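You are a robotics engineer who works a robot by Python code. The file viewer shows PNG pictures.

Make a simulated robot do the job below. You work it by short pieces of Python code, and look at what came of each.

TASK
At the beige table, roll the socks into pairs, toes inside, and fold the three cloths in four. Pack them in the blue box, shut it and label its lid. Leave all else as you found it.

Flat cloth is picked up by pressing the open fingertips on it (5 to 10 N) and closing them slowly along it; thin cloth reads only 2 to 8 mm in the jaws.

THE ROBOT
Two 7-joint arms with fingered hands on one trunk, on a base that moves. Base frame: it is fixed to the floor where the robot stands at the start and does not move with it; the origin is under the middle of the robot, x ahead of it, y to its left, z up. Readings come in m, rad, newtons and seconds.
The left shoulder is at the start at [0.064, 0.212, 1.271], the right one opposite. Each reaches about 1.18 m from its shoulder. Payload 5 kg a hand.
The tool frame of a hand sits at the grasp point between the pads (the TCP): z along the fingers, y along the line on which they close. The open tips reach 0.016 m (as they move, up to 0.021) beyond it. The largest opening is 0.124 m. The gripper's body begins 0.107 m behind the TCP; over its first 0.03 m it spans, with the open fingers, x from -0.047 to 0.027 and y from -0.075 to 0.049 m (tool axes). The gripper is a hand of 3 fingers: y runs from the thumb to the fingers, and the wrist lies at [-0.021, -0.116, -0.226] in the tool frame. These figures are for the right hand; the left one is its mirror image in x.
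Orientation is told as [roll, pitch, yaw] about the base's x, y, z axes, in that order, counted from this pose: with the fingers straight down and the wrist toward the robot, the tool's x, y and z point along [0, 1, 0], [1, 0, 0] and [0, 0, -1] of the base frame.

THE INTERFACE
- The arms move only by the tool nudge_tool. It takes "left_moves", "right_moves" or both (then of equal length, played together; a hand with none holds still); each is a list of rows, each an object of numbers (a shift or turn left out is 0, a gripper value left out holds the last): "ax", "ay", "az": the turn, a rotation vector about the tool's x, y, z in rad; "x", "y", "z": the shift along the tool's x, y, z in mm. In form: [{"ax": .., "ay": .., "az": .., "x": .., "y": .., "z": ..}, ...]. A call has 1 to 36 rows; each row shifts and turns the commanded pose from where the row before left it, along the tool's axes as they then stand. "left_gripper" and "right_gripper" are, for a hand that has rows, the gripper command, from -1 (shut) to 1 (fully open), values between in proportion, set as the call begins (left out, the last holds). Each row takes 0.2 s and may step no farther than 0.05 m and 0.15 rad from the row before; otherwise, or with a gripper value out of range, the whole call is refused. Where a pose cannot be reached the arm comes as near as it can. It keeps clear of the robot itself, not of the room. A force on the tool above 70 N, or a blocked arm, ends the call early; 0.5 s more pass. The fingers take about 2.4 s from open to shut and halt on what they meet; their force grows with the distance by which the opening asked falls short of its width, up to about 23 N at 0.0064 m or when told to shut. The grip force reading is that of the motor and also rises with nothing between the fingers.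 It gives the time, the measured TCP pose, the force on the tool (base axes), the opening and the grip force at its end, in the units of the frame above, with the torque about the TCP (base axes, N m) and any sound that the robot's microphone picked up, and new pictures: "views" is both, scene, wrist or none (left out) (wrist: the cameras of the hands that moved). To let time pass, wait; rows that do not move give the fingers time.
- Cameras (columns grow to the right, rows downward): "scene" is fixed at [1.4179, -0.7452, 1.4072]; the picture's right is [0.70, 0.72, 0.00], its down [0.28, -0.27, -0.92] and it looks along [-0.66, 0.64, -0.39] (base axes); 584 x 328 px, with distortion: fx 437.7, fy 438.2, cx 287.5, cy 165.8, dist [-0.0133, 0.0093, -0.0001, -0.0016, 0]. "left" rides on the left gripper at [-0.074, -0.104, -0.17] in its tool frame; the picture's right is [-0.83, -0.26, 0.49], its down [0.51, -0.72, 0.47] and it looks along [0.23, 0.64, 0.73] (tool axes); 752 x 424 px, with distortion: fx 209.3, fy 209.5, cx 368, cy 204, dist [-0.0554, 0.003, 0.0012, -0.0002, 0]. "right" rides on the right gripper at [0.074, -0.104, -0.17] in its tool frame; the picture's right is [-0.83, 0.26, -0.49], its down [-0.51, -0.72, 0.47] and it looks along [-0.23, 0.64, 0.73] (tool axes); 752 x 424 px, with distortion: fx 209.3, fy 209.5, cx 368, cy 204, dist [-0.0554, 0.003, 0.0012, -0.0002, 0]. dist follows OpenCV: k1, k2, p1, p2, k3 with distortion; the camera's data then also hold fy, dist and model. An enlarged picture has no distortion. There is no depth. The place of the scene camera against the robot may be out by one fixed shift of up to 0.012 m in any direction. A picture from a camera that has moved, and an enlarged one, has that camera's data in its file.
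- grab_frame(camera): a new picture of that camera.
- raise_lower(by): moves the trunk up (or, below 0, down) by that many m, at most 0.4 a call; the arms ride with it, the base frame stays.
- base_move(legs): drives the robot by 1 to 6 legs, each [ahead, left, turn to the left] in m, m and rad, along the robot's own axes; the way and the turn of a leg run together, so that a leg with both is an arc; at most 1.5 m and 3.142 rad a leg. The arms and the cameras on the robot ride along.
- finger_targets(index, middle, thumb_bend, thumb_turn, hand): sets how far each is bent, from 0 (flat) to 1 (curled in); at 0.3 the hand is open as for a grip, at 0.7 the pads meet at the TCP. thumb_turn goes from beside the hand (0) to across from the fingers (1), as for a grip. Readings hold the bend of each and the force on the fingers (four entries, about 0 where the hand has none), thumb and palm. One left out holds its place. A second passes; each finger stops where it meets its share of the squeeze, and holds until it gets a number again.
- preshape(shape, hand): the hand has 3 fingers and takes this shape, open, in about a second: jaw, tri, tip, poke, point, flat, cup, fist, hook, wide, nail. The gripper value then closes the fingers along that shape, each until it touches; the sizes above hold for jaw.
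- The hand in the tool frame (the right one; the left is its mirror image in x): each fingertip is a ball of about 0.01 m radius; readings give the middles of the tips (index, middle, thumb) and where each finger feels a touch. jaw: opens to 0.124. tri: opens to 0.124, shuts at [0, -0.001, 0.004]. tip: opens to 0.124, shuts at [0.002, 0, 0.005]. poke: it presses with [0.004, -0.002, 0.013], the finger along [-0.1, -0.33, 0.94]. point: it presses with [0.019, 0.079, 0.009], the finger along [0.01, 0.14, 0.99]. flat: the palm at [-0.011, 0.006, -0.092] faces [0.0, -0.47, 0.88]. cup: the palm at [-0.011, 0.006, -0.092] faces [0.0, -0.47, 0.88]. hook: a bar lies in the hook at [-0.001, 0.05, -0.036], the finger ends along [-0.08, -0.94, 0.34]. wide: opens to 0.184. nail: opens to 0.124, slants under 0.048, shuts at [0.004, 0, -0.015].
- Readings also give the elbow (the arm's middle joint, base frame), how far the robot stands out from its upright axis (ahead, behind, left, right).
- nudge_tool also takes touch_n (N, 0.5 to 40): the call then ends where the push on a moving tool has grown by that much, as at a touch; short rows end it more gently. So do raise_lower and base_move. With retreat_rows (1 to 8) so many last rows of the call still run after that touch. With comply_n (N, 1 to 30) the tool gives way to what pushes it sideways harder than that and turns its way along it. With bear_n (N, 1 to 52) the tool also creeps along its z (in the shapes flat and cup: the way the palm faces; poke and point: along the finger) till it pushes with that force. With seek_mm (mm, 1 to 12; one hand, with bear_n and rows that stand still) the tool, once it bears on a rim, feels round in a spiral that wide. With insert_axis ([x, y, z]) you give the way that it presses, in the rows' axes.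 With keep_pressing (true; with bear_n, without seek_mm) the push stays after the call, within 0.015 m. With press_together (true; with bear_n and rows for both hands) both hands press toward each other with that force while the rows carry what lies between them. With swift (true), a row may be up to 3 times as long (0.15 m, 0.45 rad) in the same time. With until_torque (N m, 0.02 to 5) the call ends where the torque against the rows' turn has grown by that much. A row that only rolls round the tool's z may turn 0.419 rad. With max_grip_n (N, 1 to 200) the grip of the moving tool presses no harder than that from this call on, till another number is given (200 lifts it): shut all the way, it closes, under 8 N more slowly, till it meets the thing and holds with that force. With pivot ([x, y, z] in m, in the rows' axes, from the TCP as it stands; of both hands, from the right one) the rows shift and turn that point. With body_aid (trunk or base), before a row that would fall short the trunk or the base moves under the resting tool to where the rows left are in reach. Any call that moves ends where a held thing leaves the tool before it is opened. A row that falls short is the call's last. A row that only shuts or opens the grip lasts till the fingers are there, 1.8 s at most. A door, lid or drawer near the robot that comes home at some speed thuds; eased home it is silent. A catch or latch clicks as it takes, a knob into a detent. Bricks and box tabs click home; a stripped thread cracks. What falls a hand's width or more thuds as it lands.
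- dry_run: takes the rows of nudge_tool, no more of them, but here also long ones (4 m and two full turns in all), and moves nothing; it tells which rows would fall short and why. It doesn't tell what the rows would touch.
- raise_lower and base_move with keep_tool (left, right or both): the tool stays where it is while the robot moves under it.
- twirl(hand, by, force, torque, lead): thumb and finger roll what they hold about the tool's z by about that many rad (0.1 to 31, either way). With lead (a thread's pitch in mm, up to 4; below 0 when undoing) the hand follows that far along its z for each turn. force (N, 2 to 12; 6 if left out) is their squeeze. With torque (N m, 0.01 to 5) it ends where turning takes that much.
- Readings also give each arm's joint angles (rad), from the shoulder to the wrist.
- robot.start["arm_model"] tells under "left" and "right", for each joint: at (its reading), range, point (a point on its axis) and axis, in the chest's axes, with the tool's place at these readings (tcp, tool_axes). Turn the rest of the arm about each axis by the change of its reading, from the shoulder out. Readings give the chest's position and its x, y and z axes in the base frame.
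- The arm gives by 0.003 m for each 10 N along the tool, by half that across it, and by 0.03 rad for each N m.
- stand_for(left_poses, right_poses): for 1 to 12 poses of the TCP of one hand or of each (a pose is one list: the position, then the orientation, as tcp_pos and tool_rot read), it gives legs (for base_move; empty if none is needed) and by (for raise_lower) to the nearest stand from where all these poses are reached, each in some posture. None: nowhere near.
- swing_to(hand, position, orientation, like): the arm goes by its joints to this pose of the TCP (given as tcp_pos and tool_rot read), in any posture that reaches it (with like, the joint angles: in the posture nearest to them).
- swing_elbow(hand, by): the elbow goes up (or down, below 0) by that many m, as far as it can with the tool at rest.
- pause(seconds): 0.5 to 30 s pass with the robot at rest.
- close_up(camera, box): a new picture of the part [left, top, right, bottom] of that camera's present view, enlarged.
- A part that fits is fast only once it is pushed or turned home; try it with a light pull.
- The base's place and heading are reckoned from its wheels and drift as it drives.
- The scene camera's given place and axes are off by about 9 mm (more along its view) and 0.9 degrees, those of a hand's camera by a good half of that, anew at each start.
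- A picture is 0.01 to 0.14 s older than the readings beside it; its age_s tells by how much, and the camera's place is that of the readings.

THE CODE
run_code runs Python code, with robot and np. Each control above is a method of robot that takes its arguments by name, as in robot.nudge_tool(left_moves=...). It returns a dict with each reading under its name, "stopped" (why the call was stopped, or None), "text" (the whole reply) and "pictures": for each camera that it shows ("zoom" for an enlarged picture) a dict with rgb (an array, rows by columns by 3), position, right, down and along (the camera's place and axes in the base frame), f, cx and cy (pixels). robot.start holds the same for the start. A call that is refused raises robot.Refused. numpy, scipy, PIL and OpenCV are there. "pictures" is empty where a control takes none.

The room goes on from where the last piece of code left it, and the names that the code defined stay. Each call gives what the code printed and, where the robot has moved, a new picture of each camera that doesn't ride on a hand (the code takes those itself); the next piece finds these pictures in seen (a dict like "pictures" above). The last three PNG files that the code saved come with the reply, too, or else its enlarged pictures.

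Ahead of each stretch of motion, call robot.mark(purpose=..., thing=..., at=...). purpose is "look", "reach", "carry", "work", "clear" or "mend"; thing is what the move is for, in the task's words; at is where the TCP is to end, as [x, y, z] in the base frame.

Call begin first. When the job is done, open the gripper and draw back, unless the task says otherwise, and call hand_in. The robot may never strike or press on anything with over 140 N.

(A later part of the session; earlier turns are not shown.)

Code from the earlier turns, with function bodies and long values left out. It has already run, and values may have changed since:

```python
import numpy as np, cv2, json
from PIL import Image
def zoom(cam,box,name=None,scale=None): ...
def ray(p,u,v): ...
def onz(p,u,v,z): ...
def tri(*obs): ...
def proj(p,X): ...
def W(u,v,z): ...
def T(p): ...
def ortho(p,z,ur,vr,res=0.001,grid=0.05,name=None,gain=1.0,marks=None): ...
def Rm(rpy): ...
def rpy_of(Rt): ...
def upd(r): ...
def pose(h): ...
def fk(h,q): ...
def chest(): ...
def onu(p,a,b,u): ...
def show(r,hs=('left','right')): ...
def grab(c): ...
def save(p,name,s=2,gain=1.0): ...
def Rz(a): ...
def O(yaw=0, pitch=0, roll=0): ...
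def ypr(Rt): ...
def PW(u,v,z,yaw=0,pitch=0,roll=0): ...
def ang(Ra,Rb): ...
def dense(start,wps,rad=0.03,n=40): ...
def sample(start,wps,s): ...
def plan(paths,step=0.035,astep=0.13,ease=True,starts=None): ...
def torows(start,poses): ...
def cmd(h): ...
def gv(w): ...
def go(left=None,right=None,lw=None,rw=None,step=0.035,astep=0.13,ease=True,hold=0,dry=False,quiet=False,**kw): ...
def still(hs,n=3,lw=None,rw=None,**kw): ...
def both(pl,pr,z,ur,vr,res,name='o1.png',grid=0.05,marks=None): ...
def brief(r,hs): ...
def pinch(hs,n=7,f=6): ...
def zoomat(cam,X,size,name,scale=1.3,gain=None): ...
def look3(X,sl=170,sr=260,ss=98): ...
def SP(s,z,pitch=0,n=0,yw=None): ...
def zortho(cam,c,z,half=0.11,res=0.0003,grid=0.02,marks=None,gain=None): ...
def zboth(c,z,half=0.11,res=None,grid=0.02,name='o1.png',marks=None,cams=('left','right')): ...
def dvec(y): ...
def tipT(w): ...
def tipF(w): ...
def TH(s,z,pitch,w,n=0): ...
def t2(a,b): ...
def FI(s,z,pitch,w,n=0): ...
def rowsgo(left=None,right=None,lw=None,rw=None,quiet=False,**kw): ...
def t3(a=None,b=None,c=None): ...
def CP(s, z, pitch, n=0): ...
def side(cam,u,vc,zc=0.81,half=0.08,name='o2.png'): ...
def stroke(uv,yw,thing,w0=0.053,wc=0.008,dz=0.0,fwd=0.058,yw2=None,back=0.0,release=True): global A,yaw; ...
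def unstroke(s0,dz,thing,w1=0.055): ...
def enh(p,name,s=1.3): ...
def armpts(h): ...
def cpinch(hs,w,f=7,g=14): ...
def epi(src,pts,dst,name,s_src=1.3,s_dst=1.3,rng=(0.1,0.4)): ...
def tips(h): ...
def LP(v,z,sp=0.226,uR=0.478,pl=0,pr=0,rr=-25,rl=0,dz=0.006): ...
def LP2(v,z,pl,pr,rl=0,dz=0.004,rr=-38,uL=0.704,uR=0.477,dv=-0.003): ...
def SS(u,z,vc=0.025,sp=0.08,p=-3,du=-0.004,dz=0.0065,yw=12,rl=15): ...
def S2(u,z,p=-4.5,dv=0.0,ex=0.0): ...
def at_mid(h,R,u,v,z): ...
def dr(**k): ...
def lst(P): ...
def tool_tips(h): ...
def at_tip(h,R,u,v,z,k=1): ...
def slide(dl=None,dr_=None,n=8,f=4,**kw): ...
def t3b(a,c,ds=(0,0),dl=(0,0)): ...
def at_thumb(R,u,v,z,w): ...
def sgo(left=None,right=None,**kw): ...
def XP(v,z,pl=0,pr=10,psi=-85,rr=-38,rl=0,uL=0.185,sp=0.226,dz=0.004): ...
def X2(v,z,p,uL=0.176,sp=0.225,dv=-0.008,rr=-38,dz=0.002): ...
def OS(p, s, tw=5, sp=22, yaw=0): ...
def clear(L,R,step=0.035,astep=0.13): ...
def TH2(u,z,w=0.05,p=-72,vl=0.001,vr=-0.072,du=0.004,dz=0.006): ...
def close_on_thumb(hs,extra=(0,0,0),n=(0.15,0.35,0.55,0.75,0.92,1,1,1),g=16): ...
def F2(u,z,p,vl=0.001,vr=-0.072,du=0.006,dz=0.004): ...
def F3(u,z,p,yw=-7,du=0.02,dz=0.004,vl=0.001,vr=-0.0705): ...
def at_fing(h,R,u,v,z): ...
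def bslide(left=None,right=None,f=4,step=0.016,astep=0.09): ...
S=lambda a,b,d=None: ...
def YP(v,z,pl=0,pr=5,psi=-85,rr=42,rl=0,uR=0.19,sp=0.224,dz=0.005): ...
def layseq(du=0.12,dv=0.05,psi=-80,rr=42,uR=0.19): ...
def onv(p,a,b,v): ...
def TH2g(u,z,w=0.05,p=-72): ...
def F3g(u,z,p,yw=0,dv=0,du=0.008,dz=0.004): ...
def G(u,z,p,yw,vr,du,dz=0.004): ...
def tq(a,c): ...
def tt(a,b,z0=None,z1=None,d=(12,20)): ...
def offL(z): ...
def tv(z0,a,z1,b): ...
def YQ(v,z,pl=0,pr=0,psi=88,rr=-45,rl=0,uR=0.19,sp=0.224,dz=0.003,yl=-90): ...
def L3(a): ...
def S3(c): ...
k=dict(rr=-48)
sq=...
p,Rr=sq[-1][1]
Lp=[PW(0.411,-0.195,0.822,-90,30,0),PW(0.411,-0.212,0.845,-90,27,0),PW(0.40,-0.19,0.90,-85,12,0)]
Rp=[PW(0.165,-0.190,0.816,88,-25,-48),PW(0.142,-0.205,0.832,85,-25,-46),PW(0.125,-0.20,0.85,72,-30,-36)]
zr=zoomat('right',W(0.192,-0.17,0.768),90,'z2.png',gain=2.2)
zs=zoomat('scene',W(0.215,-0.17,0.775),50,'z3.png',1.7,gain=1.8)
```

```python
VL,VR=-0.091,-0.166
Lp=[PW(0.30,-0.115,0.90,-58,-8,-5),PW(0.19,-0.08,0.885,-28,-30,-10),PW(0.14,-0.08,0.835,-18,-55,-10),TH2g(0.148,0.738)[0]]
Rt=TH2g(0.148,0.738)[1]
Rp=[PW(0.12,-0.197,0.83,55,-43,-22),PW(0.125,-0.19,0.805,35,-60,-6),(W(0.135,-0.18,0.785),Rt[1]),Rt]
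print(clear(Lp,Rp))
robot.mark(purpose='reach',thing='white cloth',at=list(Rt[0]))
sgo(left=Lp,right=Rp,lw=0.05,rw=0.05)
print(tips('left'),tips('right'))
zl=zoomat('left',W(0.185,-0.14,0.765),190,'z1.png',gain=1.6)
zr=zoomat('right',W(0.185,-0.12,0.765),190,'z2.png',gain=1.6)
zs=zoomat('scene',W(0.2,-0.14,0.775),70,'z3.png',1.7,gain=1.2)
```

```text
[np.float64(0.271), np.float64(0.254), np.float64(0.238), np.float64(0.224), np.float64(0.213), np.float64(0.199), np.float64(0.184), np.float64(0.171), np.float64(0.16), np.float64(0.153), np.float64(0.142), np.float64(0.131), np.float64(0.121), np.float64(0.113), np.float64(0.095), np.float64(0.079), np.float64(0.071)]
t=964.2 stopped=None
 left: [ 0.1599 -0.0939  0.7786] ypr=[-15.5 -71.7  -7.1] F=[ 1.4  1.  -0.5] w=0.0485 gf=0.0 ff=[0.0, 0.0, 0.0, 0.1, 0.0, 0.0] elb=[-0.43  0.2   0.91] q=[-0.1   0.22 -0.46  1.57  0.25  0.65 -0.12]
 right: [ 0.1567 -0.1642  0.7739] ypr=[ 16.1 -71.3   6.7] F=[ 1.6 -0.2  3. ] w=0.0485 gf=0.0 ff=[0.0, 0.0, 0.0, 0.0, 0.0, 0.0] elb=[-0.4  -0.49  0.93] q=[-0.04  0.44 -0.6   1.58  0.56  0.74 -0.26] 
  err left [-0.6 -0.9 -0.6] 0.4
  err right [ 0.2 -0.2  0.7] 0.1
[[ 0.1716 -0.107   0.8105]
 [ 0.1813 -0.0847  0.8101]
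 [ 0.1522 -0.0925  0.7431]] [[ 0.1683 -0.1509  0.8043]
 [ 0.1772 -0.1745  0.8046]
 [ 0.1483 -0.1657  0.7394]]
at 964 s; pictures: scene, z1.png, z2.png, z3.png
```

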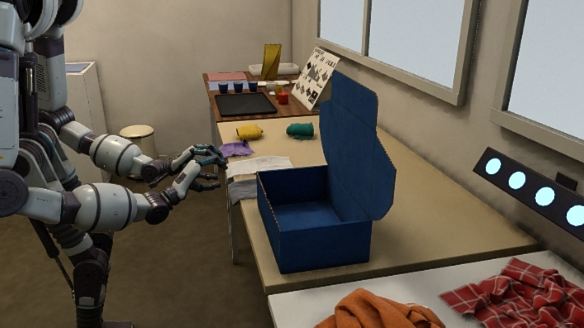

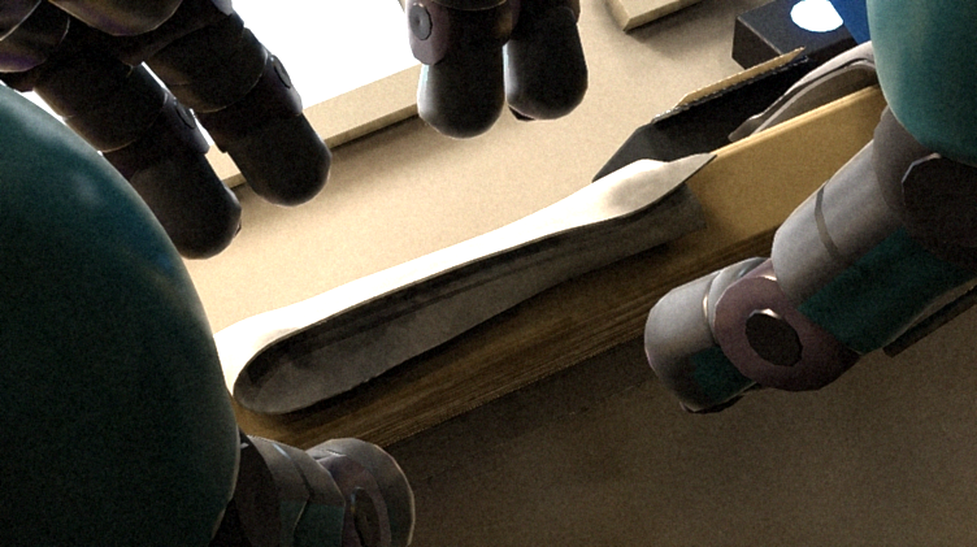

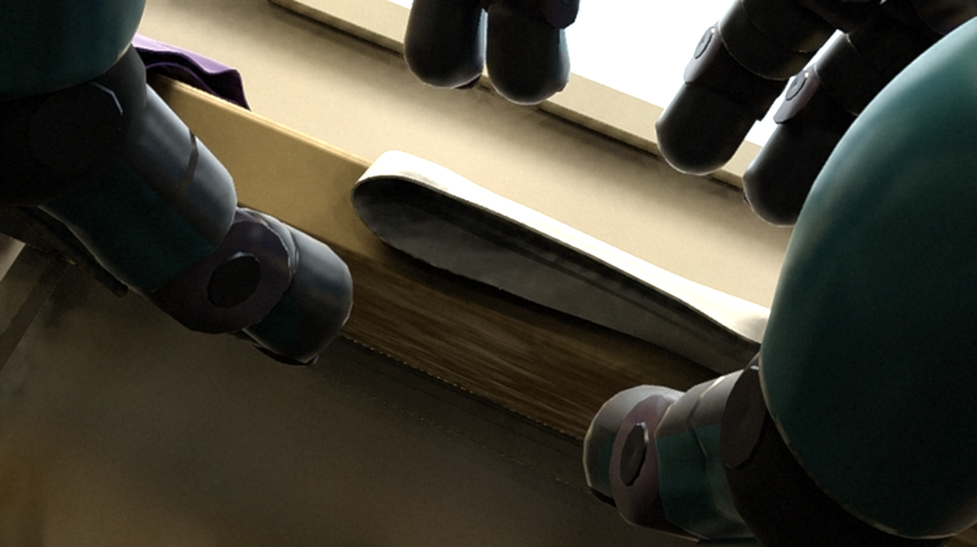

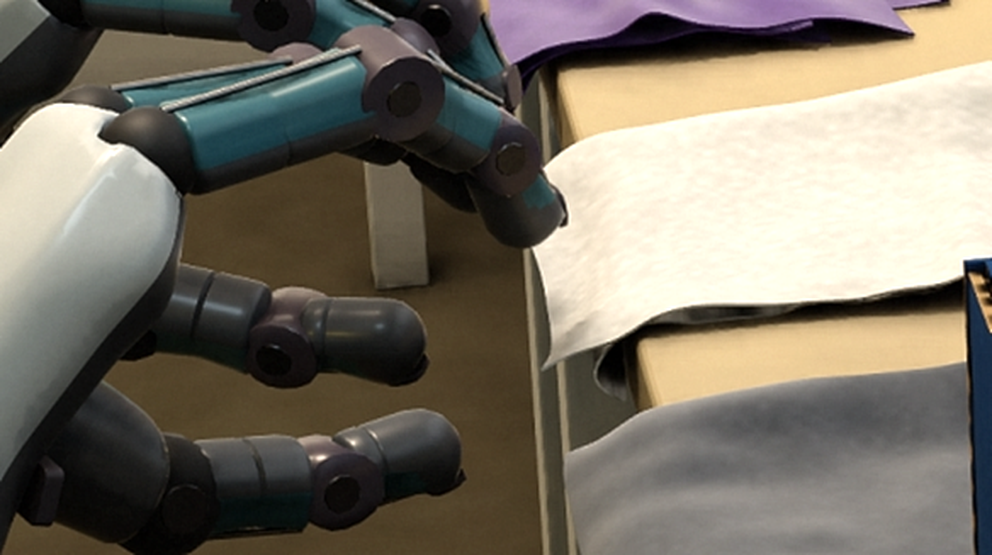

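```python
print((proj(zr,[W(*t) for t in tips('right')])*1.3).round(0),(proj(zr,[W(*t) for t in tips('left')])*1.3).round(0))
for nm,px in [('b fold',(275,413)),('b',(370,378)),('b',(480,322)),('b',(570,275)),('b',(640,252)),('b corner',(704,226)),('t',(300,330)),('t',(480,262)),('t',(620,215)),('t corner',(717,154)),('loop',(233,385))]:
    q=L3(px); print('L',nm,[T(onu(zl,q[0]/1.3,q[1]/1.3,u)).round(4).tolist() for u in (0.18,0.195)])
for nm,px in [('b',(400,250)),('b',(500,290)),('b',(620,332)),('b',(700,370)),('t',(400,178)),('t',(560,240)),('t',(740,335)),('loop',(352,200))]:
    print('R',nm,[T(onu(zr,px[0]/1.3,px[1]/1.3,u)).round(4).tolist() for u in (0.18,0.195)])
print('loop',t2(L3((233,385)),(352,200)))
dsr=np.array([423,447])-proj(zs,[W(*tips('right')[2])])[0]*1.7
print('top corner',t3(L3((717,154)),None,S3((543,370))),'bottom corner',t3(L3((704,226)),None,S3((628,402))))
```

```text
[[696. 145.]
 [791. 194.]
 [644. 459.]] [[529.  57.]
 [449.  41.]
 [300. 289.]]
L b fold [[0.18, -0.0841, 0.7634], [0.195, -0.0837, 0.7653]]
L b [[0.18, -0.1057, 0.7625], [0.195, -0.1067, 0.7643]]
L b [[0.18, -0.1326, 0.7645], [0.195, -0.1354, 0.7664]]
L b [[0.18, -0.1555, 0.7664], [0.195, -0.1598, 0.7685]]
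L b [[0.18, -0.1722, 0.7652], [0.195, -0.1776, 0.7672]]
L b corner [[0.18, -0.1883, 0.765], [0.195, -0.1948, 0.767]]
L t [[0.18, -0.0955, 0.7778], [0.195, -0.0959, 0.7806]]
L t [[0.18, -0.1384, 0.7766], [0.195, -0.1416, 0.7793]]
L t [[0.18, -0.1722, 0.7744], [0.195, -0.1776, 0.777]]
L t corner [[0.18, -0.1997, 0.7789], [0.195, -0.2069, 0.7818]]
L loop [[0.18, -0.0778, 0.7723], [0.195, -0.077, 0.7747]]
R b [[0.18, -0.0981, 0.7601], [0.195, -0.0936, 0.7617]]
R b [[0.18, -0.1225, 0.7604], [0.195, -0.1195, 0.7622]]
R b [[0.18, -0.1504, 0.7621], [0.195, -0.1493, 0.7639]]
R b [[0.18, -0.1695, 0.7612], [0.195, -0.1696, 0.7629]]
R t [[0.18, -0.0904, 0.7748], [0.195, -0.0853, 0.7774]]
R t [[0.18, -0.13, 0.7756], [0.195, -0.1276, 0.7783]]
R t [[0.18, -0.1749, 0.7713], [0.195, -0.1753, 0.7737]]
R loop [[0.18, -0.0828, 0.7661], [0.195, -0.0773, 0.7682]]
loop (array([ 0.1938, -0.0773,  0.7713]), [0.0032, 0.0032])
top corner (array([ 0.1769, -0.1994,  0.7757]), [0.0029, 0.0029]) bottom corner (array([ 0.1974, -0.1972,  0.7643]), [0.0033, 0.0033])
at 964 s; pictures: none, as the robot has not moved
```

```python
print('cam',T(zr['position']))
for px in [(350,262),(620,372),(345,338),(585,442)]:
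    print(px,T(onz(zr,px[0]/1.3,px[1]/1.3,0.7557)).round(4), T(onu(zr,px[0]/1.3,px[1]/1.3,0.203)).round(4))
for p in (-72,-62,-55):
    P=at_fing('right',OS(p,1),0.228,VR+0.002,0.792); print(p,[T(P[0]+P[1]@t).round(4) for t in tool_tips('right')])
```

```text
cam [-0.0507 -0.1682  0.7342]
(350, 262) [ 0.2059 -0.0804  0.7557] [ 0.203  -0.0814  0.7555]
(620, 372) [ 0.1954 -0.1528  0.7557] [ 0.203  -0.1523  0.7564]
(345, 338) [1.0644 0.1798 0.7557] [ 0.203  -0.089   0.7391]
(585, 442) [ 1.0641 -0.0924  0.7557] [ 0.203  -0.1509  0.7391]
-72 [array([ 0.2235, -0.1522,  0.7918]), array([ 0.2325, -0.1758,  0.7922]), array([ 0.2035, -0.1669,  0.727 ])]
-62 [array([ 0.2236, -0.1522,  0.7926]), array([ 0.2324, -0.1758,  0.7914]), array([ 0.1926, -0.1669,  0.7322])]
-55 [array([ 0.2237, -0.1522,  0.7932]), array([ 0.2323, -0.1758,  0.7908]), array([ 0.1856, -0.1669,  0.737 ])]
at 964 s; pictures: none, as the robot has not moved
```

```python
def FG(u,z,dz=0.003,du=0.004): return at_fing('left',OS(-72,-1),u+du,VL-0.004,z+dz),at_fing('right',OS(-72,1),u,VR+0.002,z)
sq=[FG(0.215,0.805),FG(0.227,0.799)]
robot.mark(purpose='work',thing='white cloth',at=list(FG(0.214,0.79)[1][0]))
sgo(left=[s[0] for s in sq],right=[s[1] for s in sq],step=0.02,hold=1)
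a,b=FG(0.227,0.788)
r=go(left=[a],right=[b],step=0.003,touch_n=2.5,ease=False)
print(tips('left'),tips('right'))
```

```text
t=965.7 stopped=None
 left: [ 0.2145 -0.0927  0.7705] ypr=[-15.5 -71.2  -7.1] F=[ 1.2  0.9 -0.4] w=0.0485 gf=0.1 ff=[0.0, 0.0, 0.1, 0.0, 0.0, 0.0] elb=[-0.38  0.2   0.9 ] q=[ 0.01  0.21 -0.46  1.47  0.25  0.64 -0.08]
 right: [ 0.2111 -0.1655  0.7682] ypr=[ 16.1 -71.2   6.8] F=[1.6 0.2 3.3] w=0.0485 gf=0.1 ff=[0.0, 0.0, 0.1, 0.1, 0.0, 0.0] elb=[-0.36 -0.48  0.93] q=[ 0.06  0.41 -0.61  1.49  0.56  0.72 -0.21] 
  err left [0.2 0.3 0.1] 0.2
  err right [ 0.2 -0.1 -0.3] 0.2
t=967.3 stopped=stopped in row 4 (left hand): the force on the tool changed by as much as was asked; the commanded pose now lies on the row's line, as far along as the tool got
 left: [ 0.2142 -0.0933  0.7622] ypr=[-16.1 -71.2  -7. ] F=[ 0.5 -0.2  1.5] w=0.0503 gf=0.1 ff=[0.1, 0.0, 0.1, 0.0, 0.1, 0.0] elb=[-0.37  0.2   0.9 ] q=[ 0.02  0.21 -0.47  1.45  0.25  0.66 -0.07]
 right: [ 0.2108 -0.1656  0.7578] ypr=[ 16.1 -71.2   6.8] F=[ 0.  -0.2  0.2] w=0.0485 gf=0.1 ff=[0.0, 0.1, 0.0, 0.0, 0.0, 0.0] elb=[-0.35 -0.48  0.92] q=[ 0.07  0.4  -0.62  1.46  0.55  0.74 -0.2 ] 
  err left [-0.1 -0.3  2.8] 0.3
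  err right [-0.1 -0.2  0.3] 0.2
[[ 0.226  -0.1065  0.794 ]
 [ 0.2359 -0.0843  0.7935]
 [ 0.2062 -0.0917  0.7267]] [[ 0.2224 -0.1523  0.7881]
 [ 0.2321 -0.1758  0.7889]
 [ 0.2024 -0.1671  0.7233]]
at 967 s; pictures: scene
```

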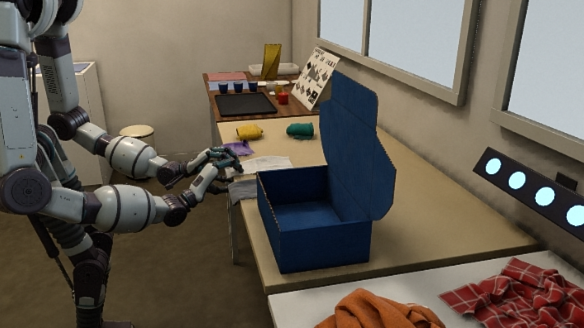

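```python
r=upd(robot.pause(seconds=0.5)); brief(r,['left','right']); print(r['left_ft_torque'],r['right_ft_torque'])
zs=zoomat('scene',W(0.22,-0.14,0.775),70,'z3.png',1.7,gain=1.2)
zl=zoomat('left',W(0.2,-0.15,0.765),220,'z1.png',gain=1.6)
```

```text
t=967.8 stopped=None
 left: [ 0.2148 -0.0934  0.7619] ypr=[-16.2 -71.3  -6.9] F=[0.  0.  2.7] w=0.0503 gf=0.1 ff=[0.0, 0.0, 0.0, 0.0, 0.0, 0.1] elb=[-0.37  0.2   0.9 ] q=[ 0.02  0.21 -0.48  1.44  0.25  0.66 -0.07]
 right: [ 0.2107 -0.1656  0.7579] ypr=[ 16.1 -71.2   6.7] F=[ 0.  -0.2  0.2] w=0.0485 gf=0.0 ff=[0.0, 0.1, 0.0, 0.0, 0.0, 0.1] elb=[-0.35 -0.48  0.92] q=[ 0.07  0.4  -0.62  1.46  0.55  0.74 -0.2 ] 
[0.08, -0.03, -0.01] [-0.03, -0.01, 0.04]
at 968 s; pictures: scene, z3.png, z1.png
```

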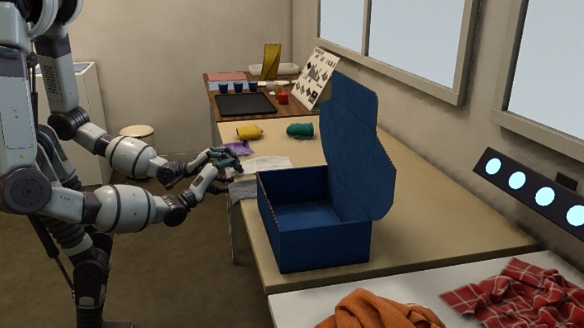

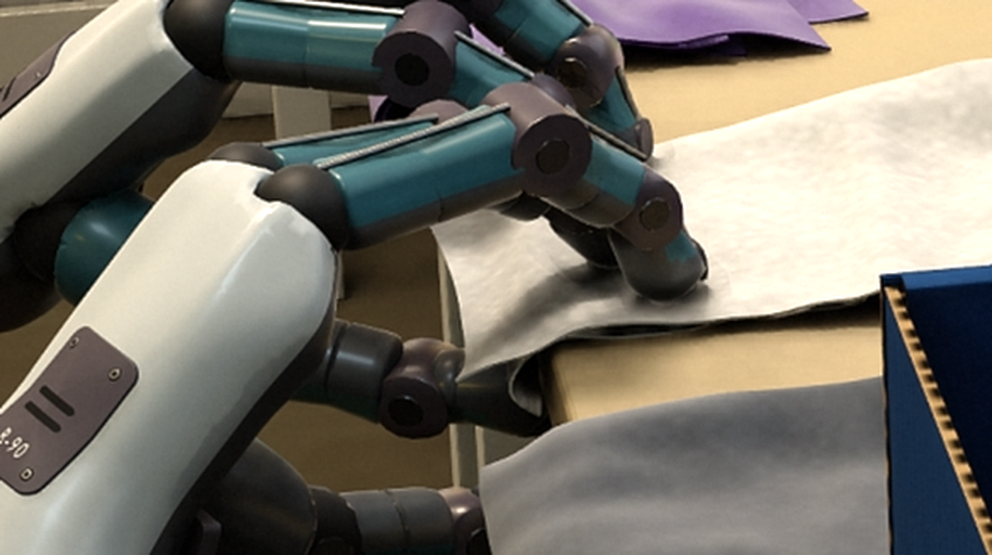

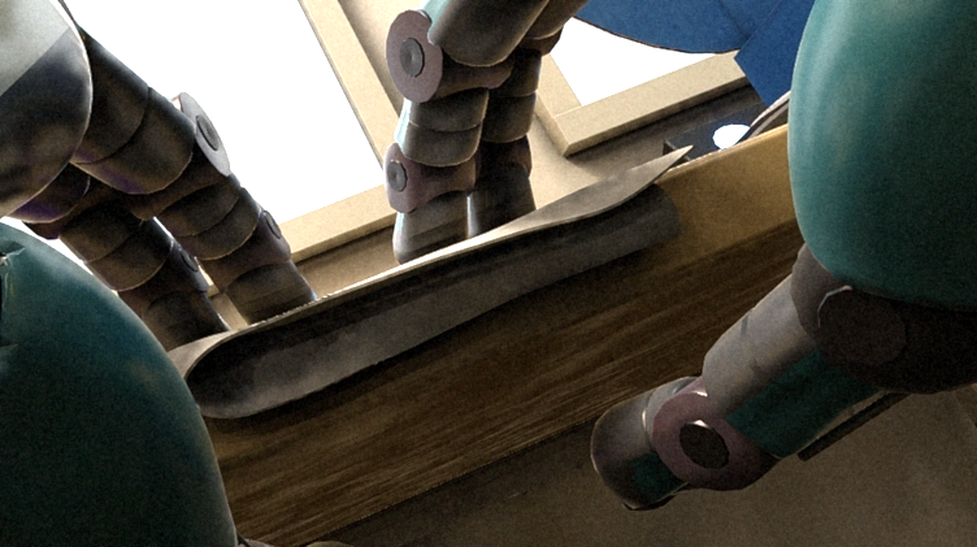

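```python
p,Rr=pose('right')
r=go(right=[(p+np.array([0,0,-0.006]),Rr)],step=0.002,touch_n=3,ease=False)
if r['stopped']:
    d=W(-0.0135,0,-0.0003)
    go(left=[(pose('left')[0]+d,pose('left')[1])],right=[(pose('right')[0]+d,pose('right')[1])],step=0.005)
    print(tips('left'),tips('right'))
    zs=zoomat('scene',W(0.22,-0.14,0.775),70,'z3.png',1.7,gain=1.2)
    zl=zoomat('left',W(0.19,-0.15,0.76),220,'z1.png',gain=1.6)
    zr=zoomat('right',W(0.19,-0.11,0.76),220,'z2.png',gain=1.6)
```

```text
t=969.3 stopped=stopped in row 3 (right hand): the force on the tool changed by as much as was asked; the commanded pose now lies on the row's line, as far along as the tool got
 right: [ 0.2101 -0.1659  0.7559] ypr=[ 16.2 -71.3   6.7] F=[0.4 0.3 2.4] w=0.0511 gf=0.1 ff=[0.0, 0.0, 0.0, 0.1, 0.0, 0.0] elb=[-0.35 -0.48  0.92] q=[ 0.07  0.4  -0.62  1.45  0.55  0.75 -0.2 ] 
  err right [-0.6 -0.4  4. ] 0.2
t=970.6 stopped=None
 left: [ 0.2014 -0.0936  0.7621] ypr=[-16.2 -71.3  -6.9] F=[ 0.4 -0.6  3.6] w=0.05 gf=0.1 ff=[0.1, 0.0, 0.0, 0.0, 0.1, 0.0] elb=[-0.39  0.2   0.9 ] q=[-0.    0.21 -0.47  1.46  0.24  0.66 -0.08]
 right: [ 0.1973 -0.1649  0.7566] ypr=[ 16.1 -71.4   6.7] F=[0.8 0.1 4.2] w=0.05 gf=0.1 ff=[0.0, 0.0, 0.1, 0.0, 0.0, 0.1] elb=[-0.36 -0.48  0.92] q=[ 0.05  0.4  -0.62  1.47  0.54  0.76 -0.2 ] 
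  err left [ 0.4 -0.2 -0.2] 0.1
  err right [0.7 1.  1. ] 0.1
[[ 0.2132 -0.1069  0.7939]
 [ 0.2231 -0.0847  0.7935]
 [ 0.1935 -0.092   0.7266]] [[ 0.2084 -0.1518  0.7885]
 [ 0.2179 -0.1749  0.7872]
 [ 0.1889 -0.1664  0.7221]]
at 974 s; pictures: scene, z3.png, z1.png, z2.png
```

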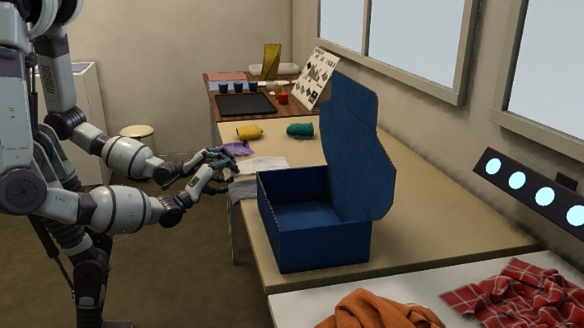

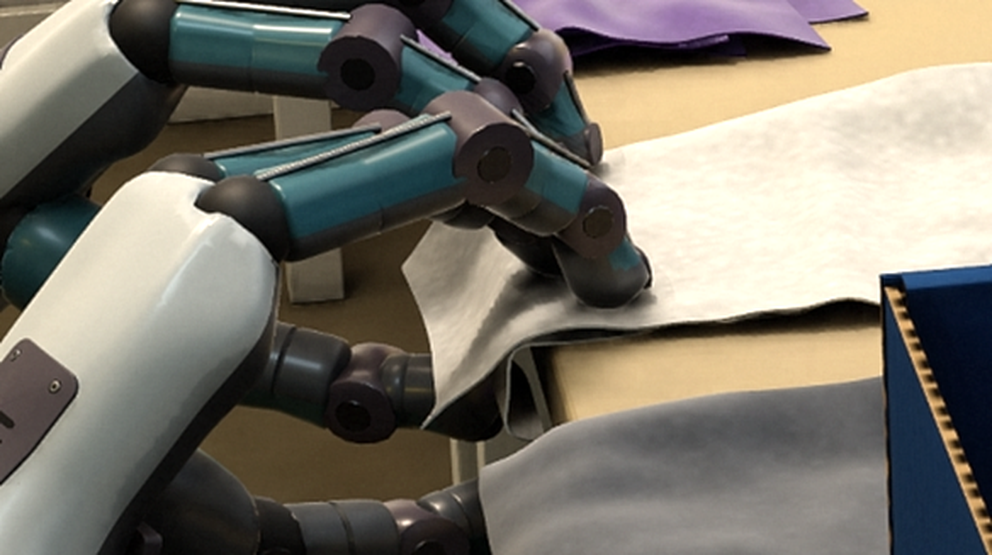

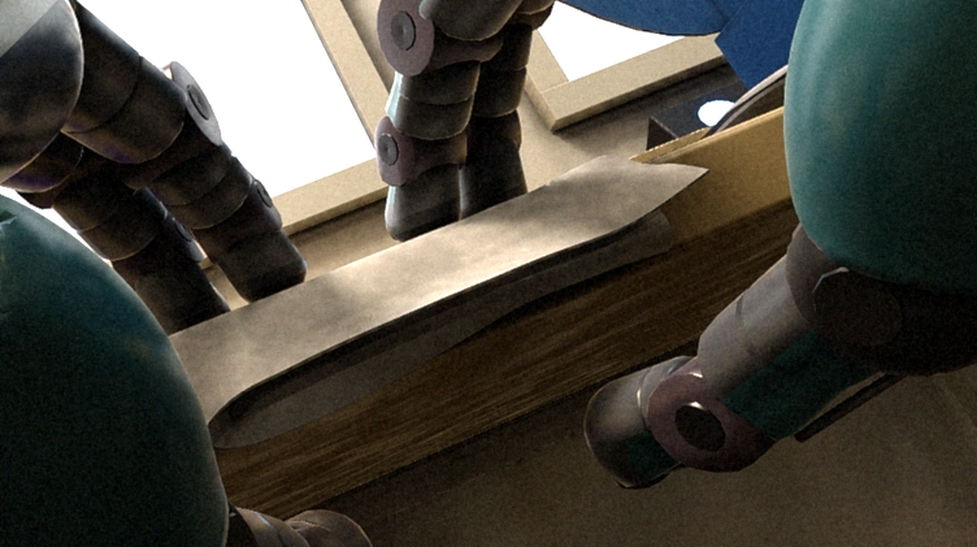

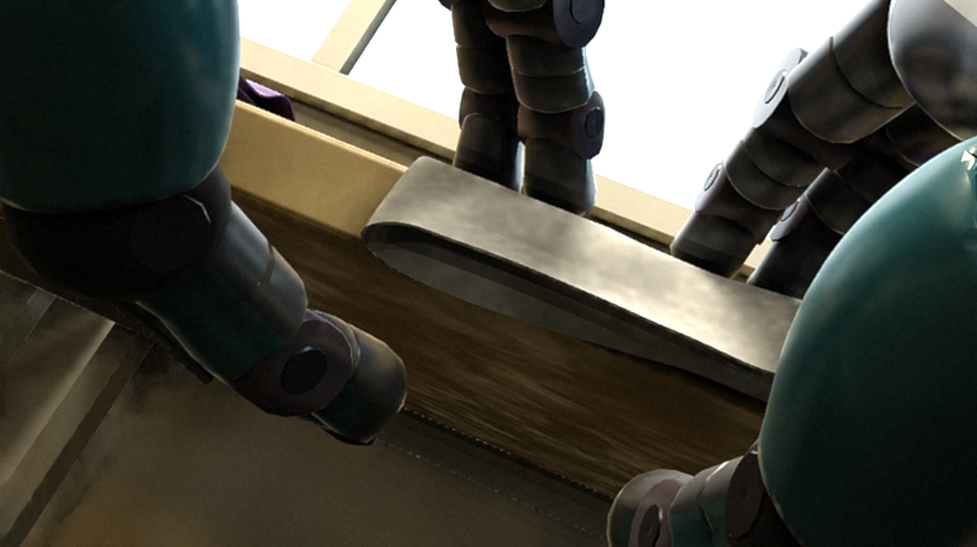

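```python
VL,VR=-0.094,-0.169
def THw(u,z): return TH2(u,z,0.049,-72,vl=VL,vr=VR,du=0.004,dz=0.0055)
sq=[THw(*a) for a in [(0.189,0.729),(0.202,0.736),(0.2005,0.742),(0.1915,0.7465),(0.184,0.7525),(0.179,0.760),(0.177,0.769),(0.181,0.772)]]
robot.mark(purpose='reach',thing='white cloth',at=list(sq[-1][1][0]))
rowsgo(left=[s[0] for s in sq],right=[s[1] for s in sq])
print(tips('left'),tips('right'))
zs=zoomat('scene',W(0.21,-0.14,0.785),60,'z3.png',1.7,gain=1.2)
zl=zoomat('left',W(0.18,-0.15,0.78),190,'z1.png',gain=2.0)
zr=zoomat('right',W(0.18,-0.11,0.78),190,'z2.png',gain=2.0)
```

```text
t=976.0 stopped=None
 left: [ 0.1937 -0.0955  0.8115] ypr=[-16.1 -71.2  -7. ] F=[ 0.  -0.2  0.1] w=0.0496 gf=0.1 ff=[0.0, 0.0, 0.0, 0.1, 0.0, 0.0] elb=[-0.41  0.2   0.91] q=[-0.06  0.22 -0.45  1.63  0.25  0.55 -0.1 ]
 right: [ 0.1904 -0.1673  0.8054] ypr=[ 14.9 -71.4   8. ] F=[0.2 0.3 0. ] w=0.0511 gf=0.0 ff=[0.1, 0.0, 0.0, 0.0, 0.1, 0.0] elb=[-0.39 -0.49  0.93] q=[-0.01  0.43 -0.56  1.63  0.57  0.65 -0.24] 
[[ 0.2055 -0.1088  0.8432]
 [ 0.2146 -0.0856  0.8418]
 [ 0.1857 -0.0939  0.776 ]] [[ 0.202  -0.1557  0.8365]
 [ 0.2098 -0.1765  0.837 ]
 [ 0.182  -0.1686  0.7709]]
at 976 s; pictures: scene, z3.png, z1.png, z2.png
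```

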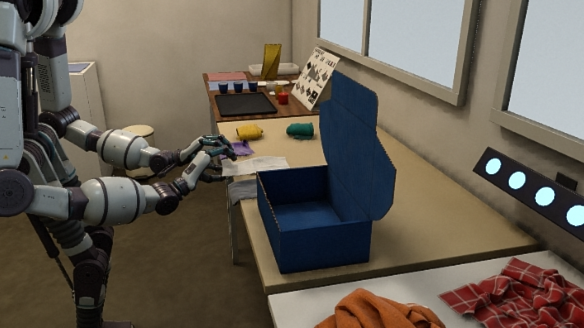

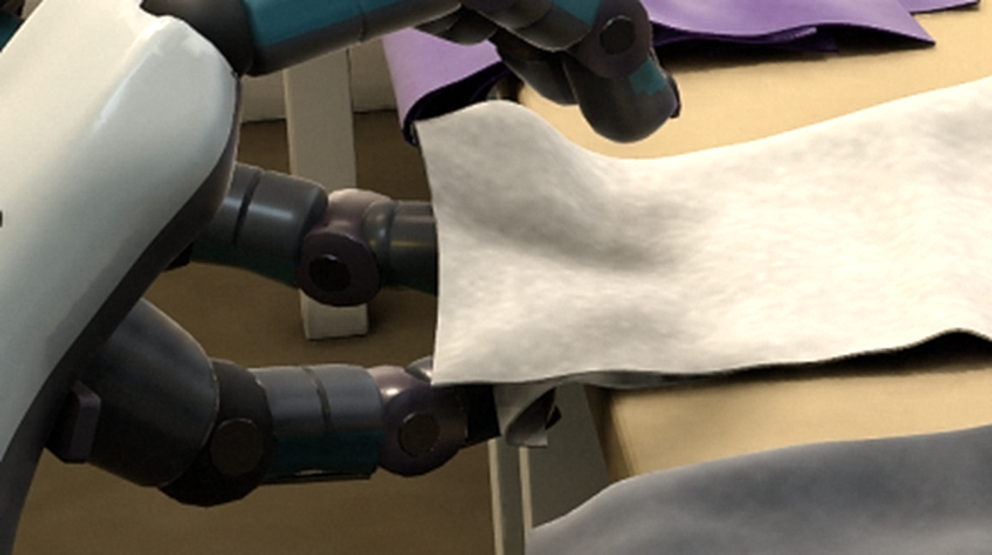

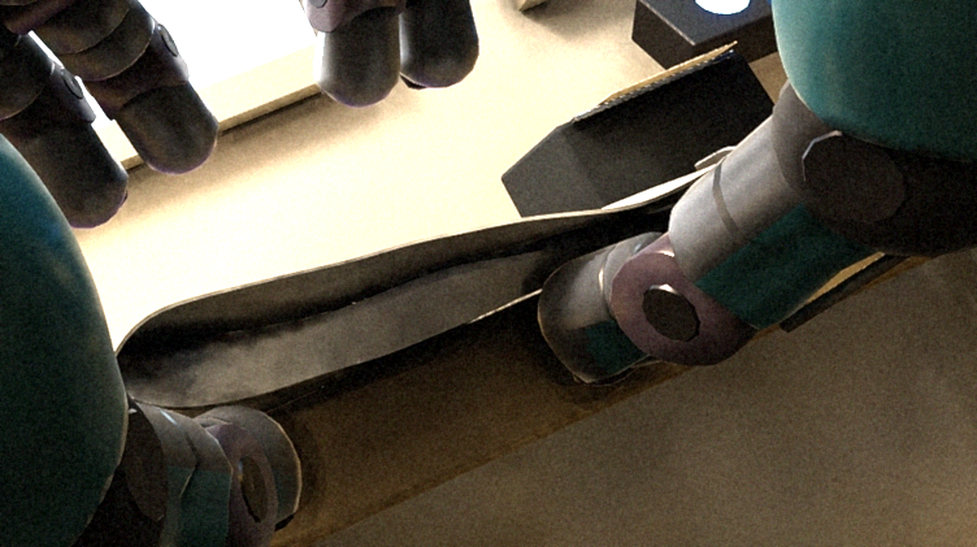

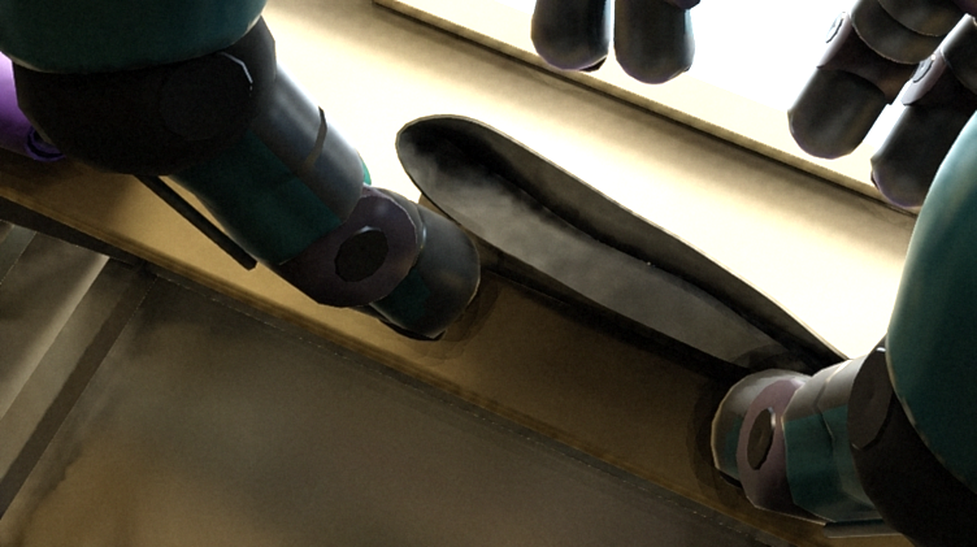

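```python
robot.mark(purpose='work',thing='white cloth',at=list(W(0.184,-0.168,0.787)))
close_on_thumb(['left','right'],extra=(0.002,0,0.005),n=(0.15,0.35,0.55,0.75,0.92,1,1,1,1))
print(tips('left'),tips('right'))
zs=zoomat('scene',W(0.21,-0.14,0.785),60,'z3.png',1.7,gain=1.2)
zl=zoomat('left',W(0.18,-0.15,0.785),170,'z1.png',gain=2.0)
zr=zoomat('right',W(0.18,-0.11,0.785),170,'z2.png',gain=2.0)
```

```text
t=978.3 stopped=None
 left: [ 0.1876 -0.094   0.7926] ypr=[-16.1 -71.2  -7. ] F=[ 0.1 -0.   0. ] w=0.0 gf=16.2 ff=[0.0, 0.1, 0.0, 0.0, 0.0, 0.1] elb=[-0.41  0.2   0.91] q=[-0.06  0.22 -0.45  1.58  0.24  0.59 -0.1 ]
 right: [ 0.1839 -0.1696  0.7866] ypr=[ 14.9 -71.4   8. ] F=[ 0.1  0.4 -0.1] w=0.0044 gf=0.0 ff=[0.0, 0.1, 0.0, 0.0, 0.0, 0.0] elb=[-0.39 -0.49  0.93] q=[-0.01  0.43 -0.58  1.58  0.56  0.7  -0.22] 
[[ 0.1912 -0.1055  0.7956]
 [ 0.1991 -0.0816  0.7944]
 [ 0.1882 -0.0944  0.7792]] [[ 0.1898 -0.1588  0.7986]
 [ 0.1967 -0.181   0.793 ]
 [ 0.1835 -0.169   0.7744]]
at 980 s; pictures: scene, z3.png, z1.png, z2.png
```

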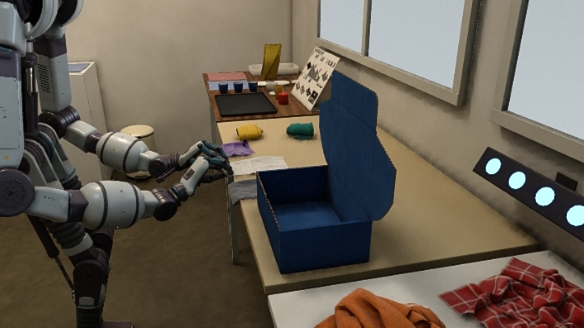

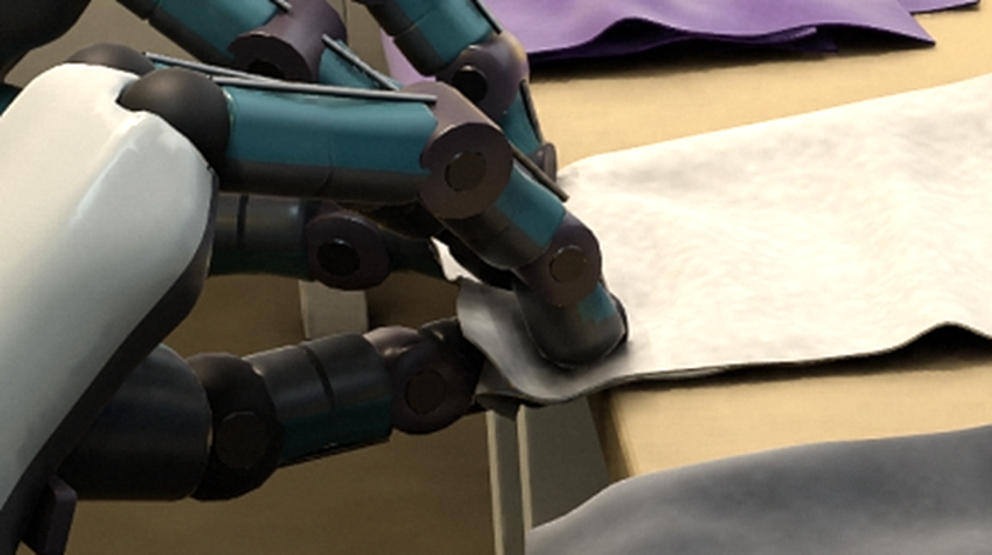

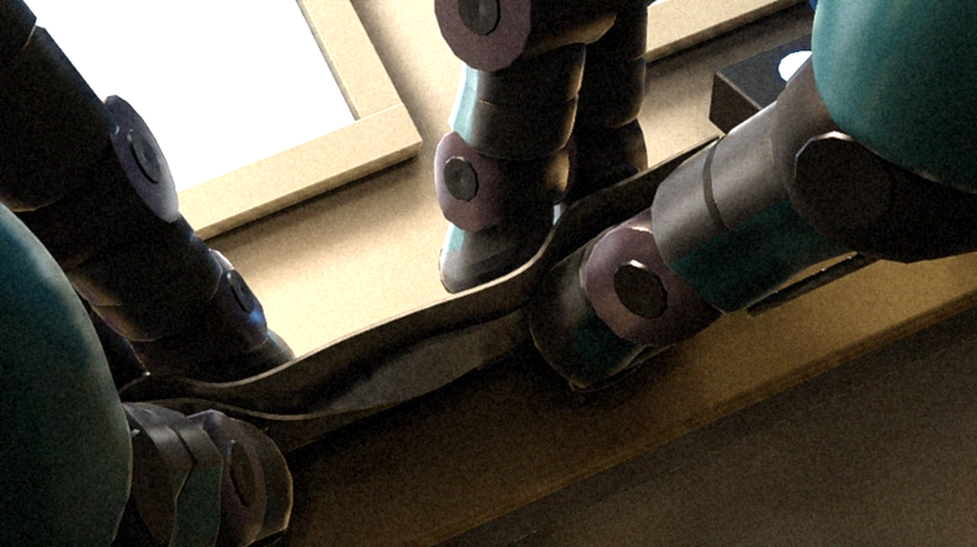

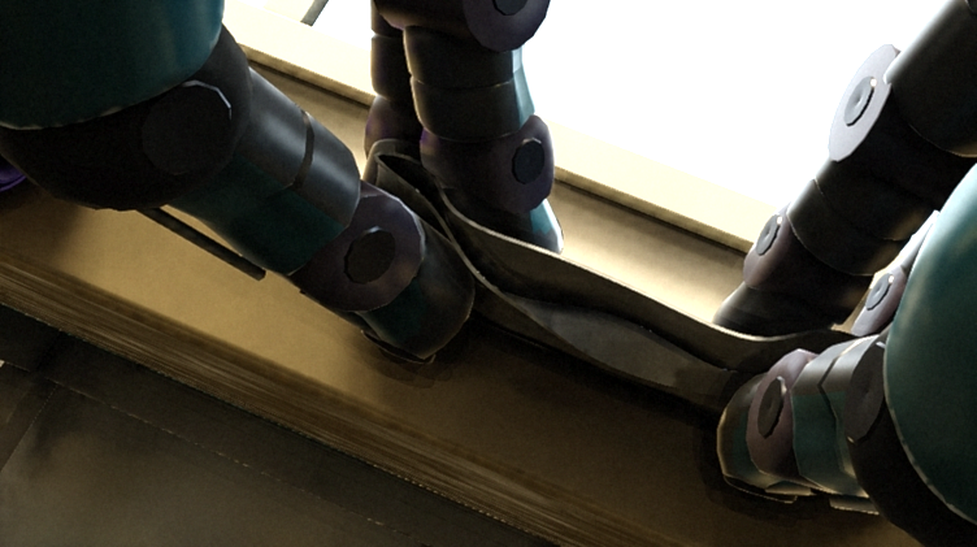

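```python
r=upd(robot.pause(seconds=0.5)); brief(r,['left','right'])
zs=zoomat('scene',W(0.21,-0.16,0.785),44,'z3.png',1.7,gain=1.5)
zl=zoomat('left',W(0.18,-0.165,0.785),100,'z1.png',gain=2.6)
```

```text
t=980.2 stopped=None
 left: [ 0.1876 -0.094   0.7926] ypr=[-16.1 -71.2  -7. ] F=[ 0.2 -0.3  0.1] w=0.0 gf=16.1 ff=[0.0, 0.1, 0.0, 0.0, 0.0, 0.0] elb=[-0.41  0.2   0.91] q=[-0.06  0.22 -0.45  1.58  0.24  0.59 -0.1 ]
 right: [ 0.1837 -0.1696  0.7866] ypr=[ 15.  -71.4   7.9] F=[-0.2  0.7  0.5] w=0.0 gf=16.1 ff=[0.0, 0.0, 0.0, 0.1, 0.0, 0.0] elb=[-0.39 -0.49  0.93] q=[-0.01  0.43 -0.58  1.58  0.56  0.7  -0.22]
at 980 s; pictures: scene, z3.png, z1.png
```

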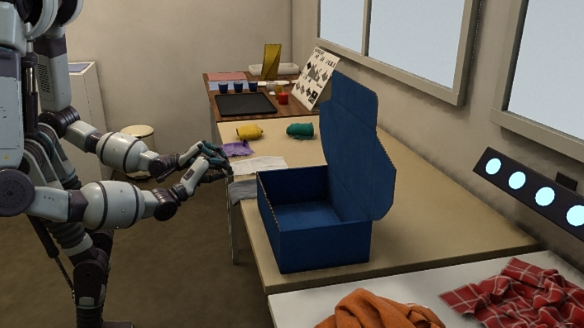

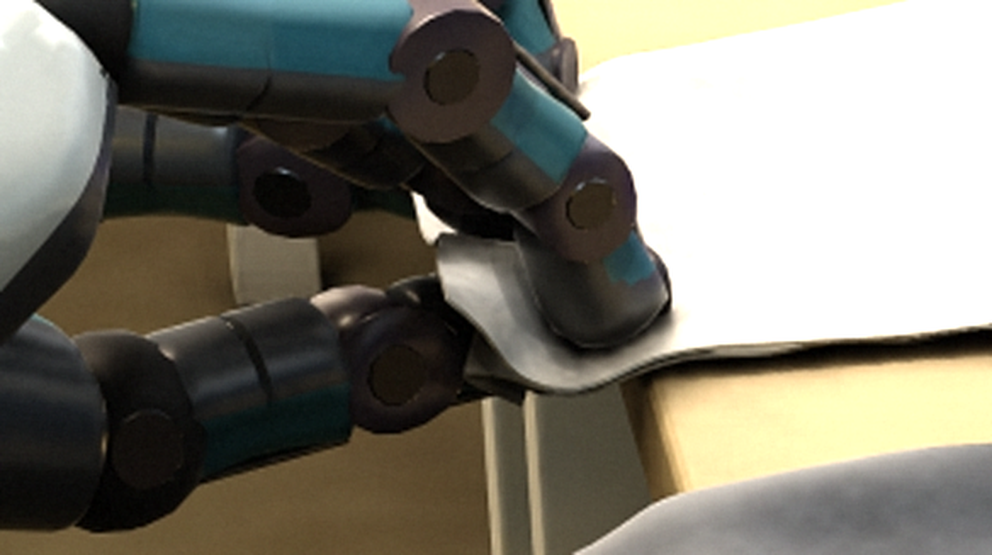

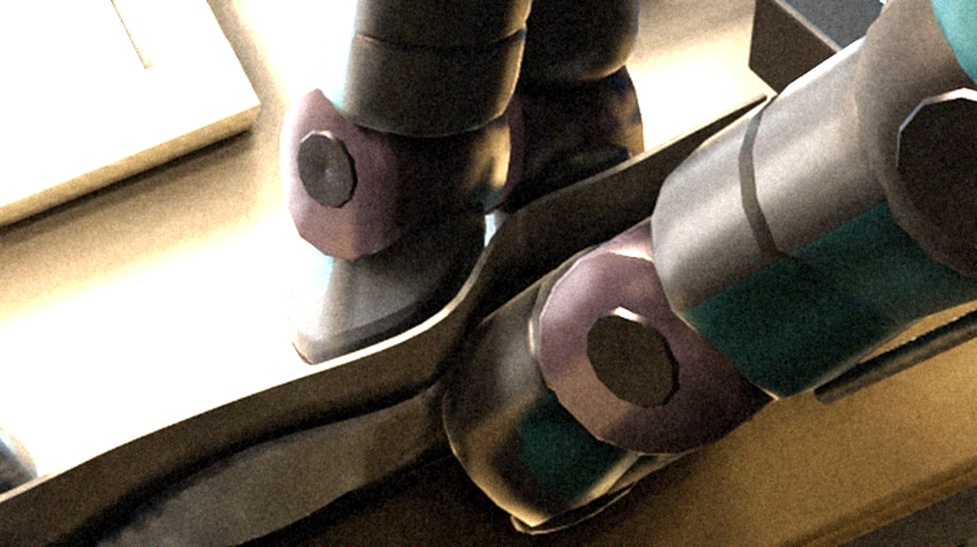

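```python
def G(u,z,p,yw,vr,du,dz=0.005,s=0.0757): 
    return (W(u+du,vr+np.sqrt(s**2-du**2),z+dz),OS(p,-1,yaw=yw)),(W(u,vr,z),OS(p,1,yaw=yw))
sq=[G(0.188,0.81,-68,0,-0.1695,0.004),G(0.205,0.843,-54,0,-0.1695,0.004),G(0.245,0.876,-30,0,-0.169,0.003),G(0.296,0.888,-3,0,-0.169,0.002),G(0.34,0.865,16,0,-0.169,0.002)]
robot.mark(purpose='work',thing='white cloth',at=list(W(0.39,-0.169,0.815)))
sgo(left=[s[0] for s in sq],right=[s[1] for s in sq],step=0.02,astep=0.11)
zboth((0.35,-0.13),0.783,0.12)
zs=zoomat('scene',W(0.34,-0.13,0.82),100,'z3.png',1.7,gain=1.1)
print(armpts('right').round(3))
```

```text
t=983.9 stopped=None
 left: [ 0.341  -0.0925  0.8706] ypr=[ -4.8  16.1 -23.5] F=[ 0.7 -7.   0.5] w=0.0 gf=15.8 ff=[0.0, 0.0, 0.0, 0.0, 0.0, 0.0] elb=[-0.09  0.2   0.98] q=[ 0.65  0.22 -0.46  1.56  0.58 -1.42  0.6 ]
 right: [ 0.3399 -0.1682  0.866 ] ypr=[ 4.9 16.1 23.4] F=[-3.2  2.6 -4.9] w=0.0 gf=16.2 ff=[0.0, 0.0, 0.0, 0.1, 0.0, 0.1] elb=[-0.12 -0.4   0.96] q=[ 0.58  0.2  -0.29  1.57  0.56 -1.48  0.44] 
  err left [-1.   0.8  0.6] 0.5
  err right [-0.1  0.8  1. ] 0.3
[[-0.347 -0.225  1.374]
 [-0.347 -0.309  1.374]
 [-0.288 -0.338  1.246]
 [-0.116 -0.396  0.963]
 [ 0.025 -0.365  0.981]
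 [ 0.293 -0.282  1.088]
 [ 0.312 -0.263  1.041]]
at 984 s; pictures: scene, o1.png, z3.png
```

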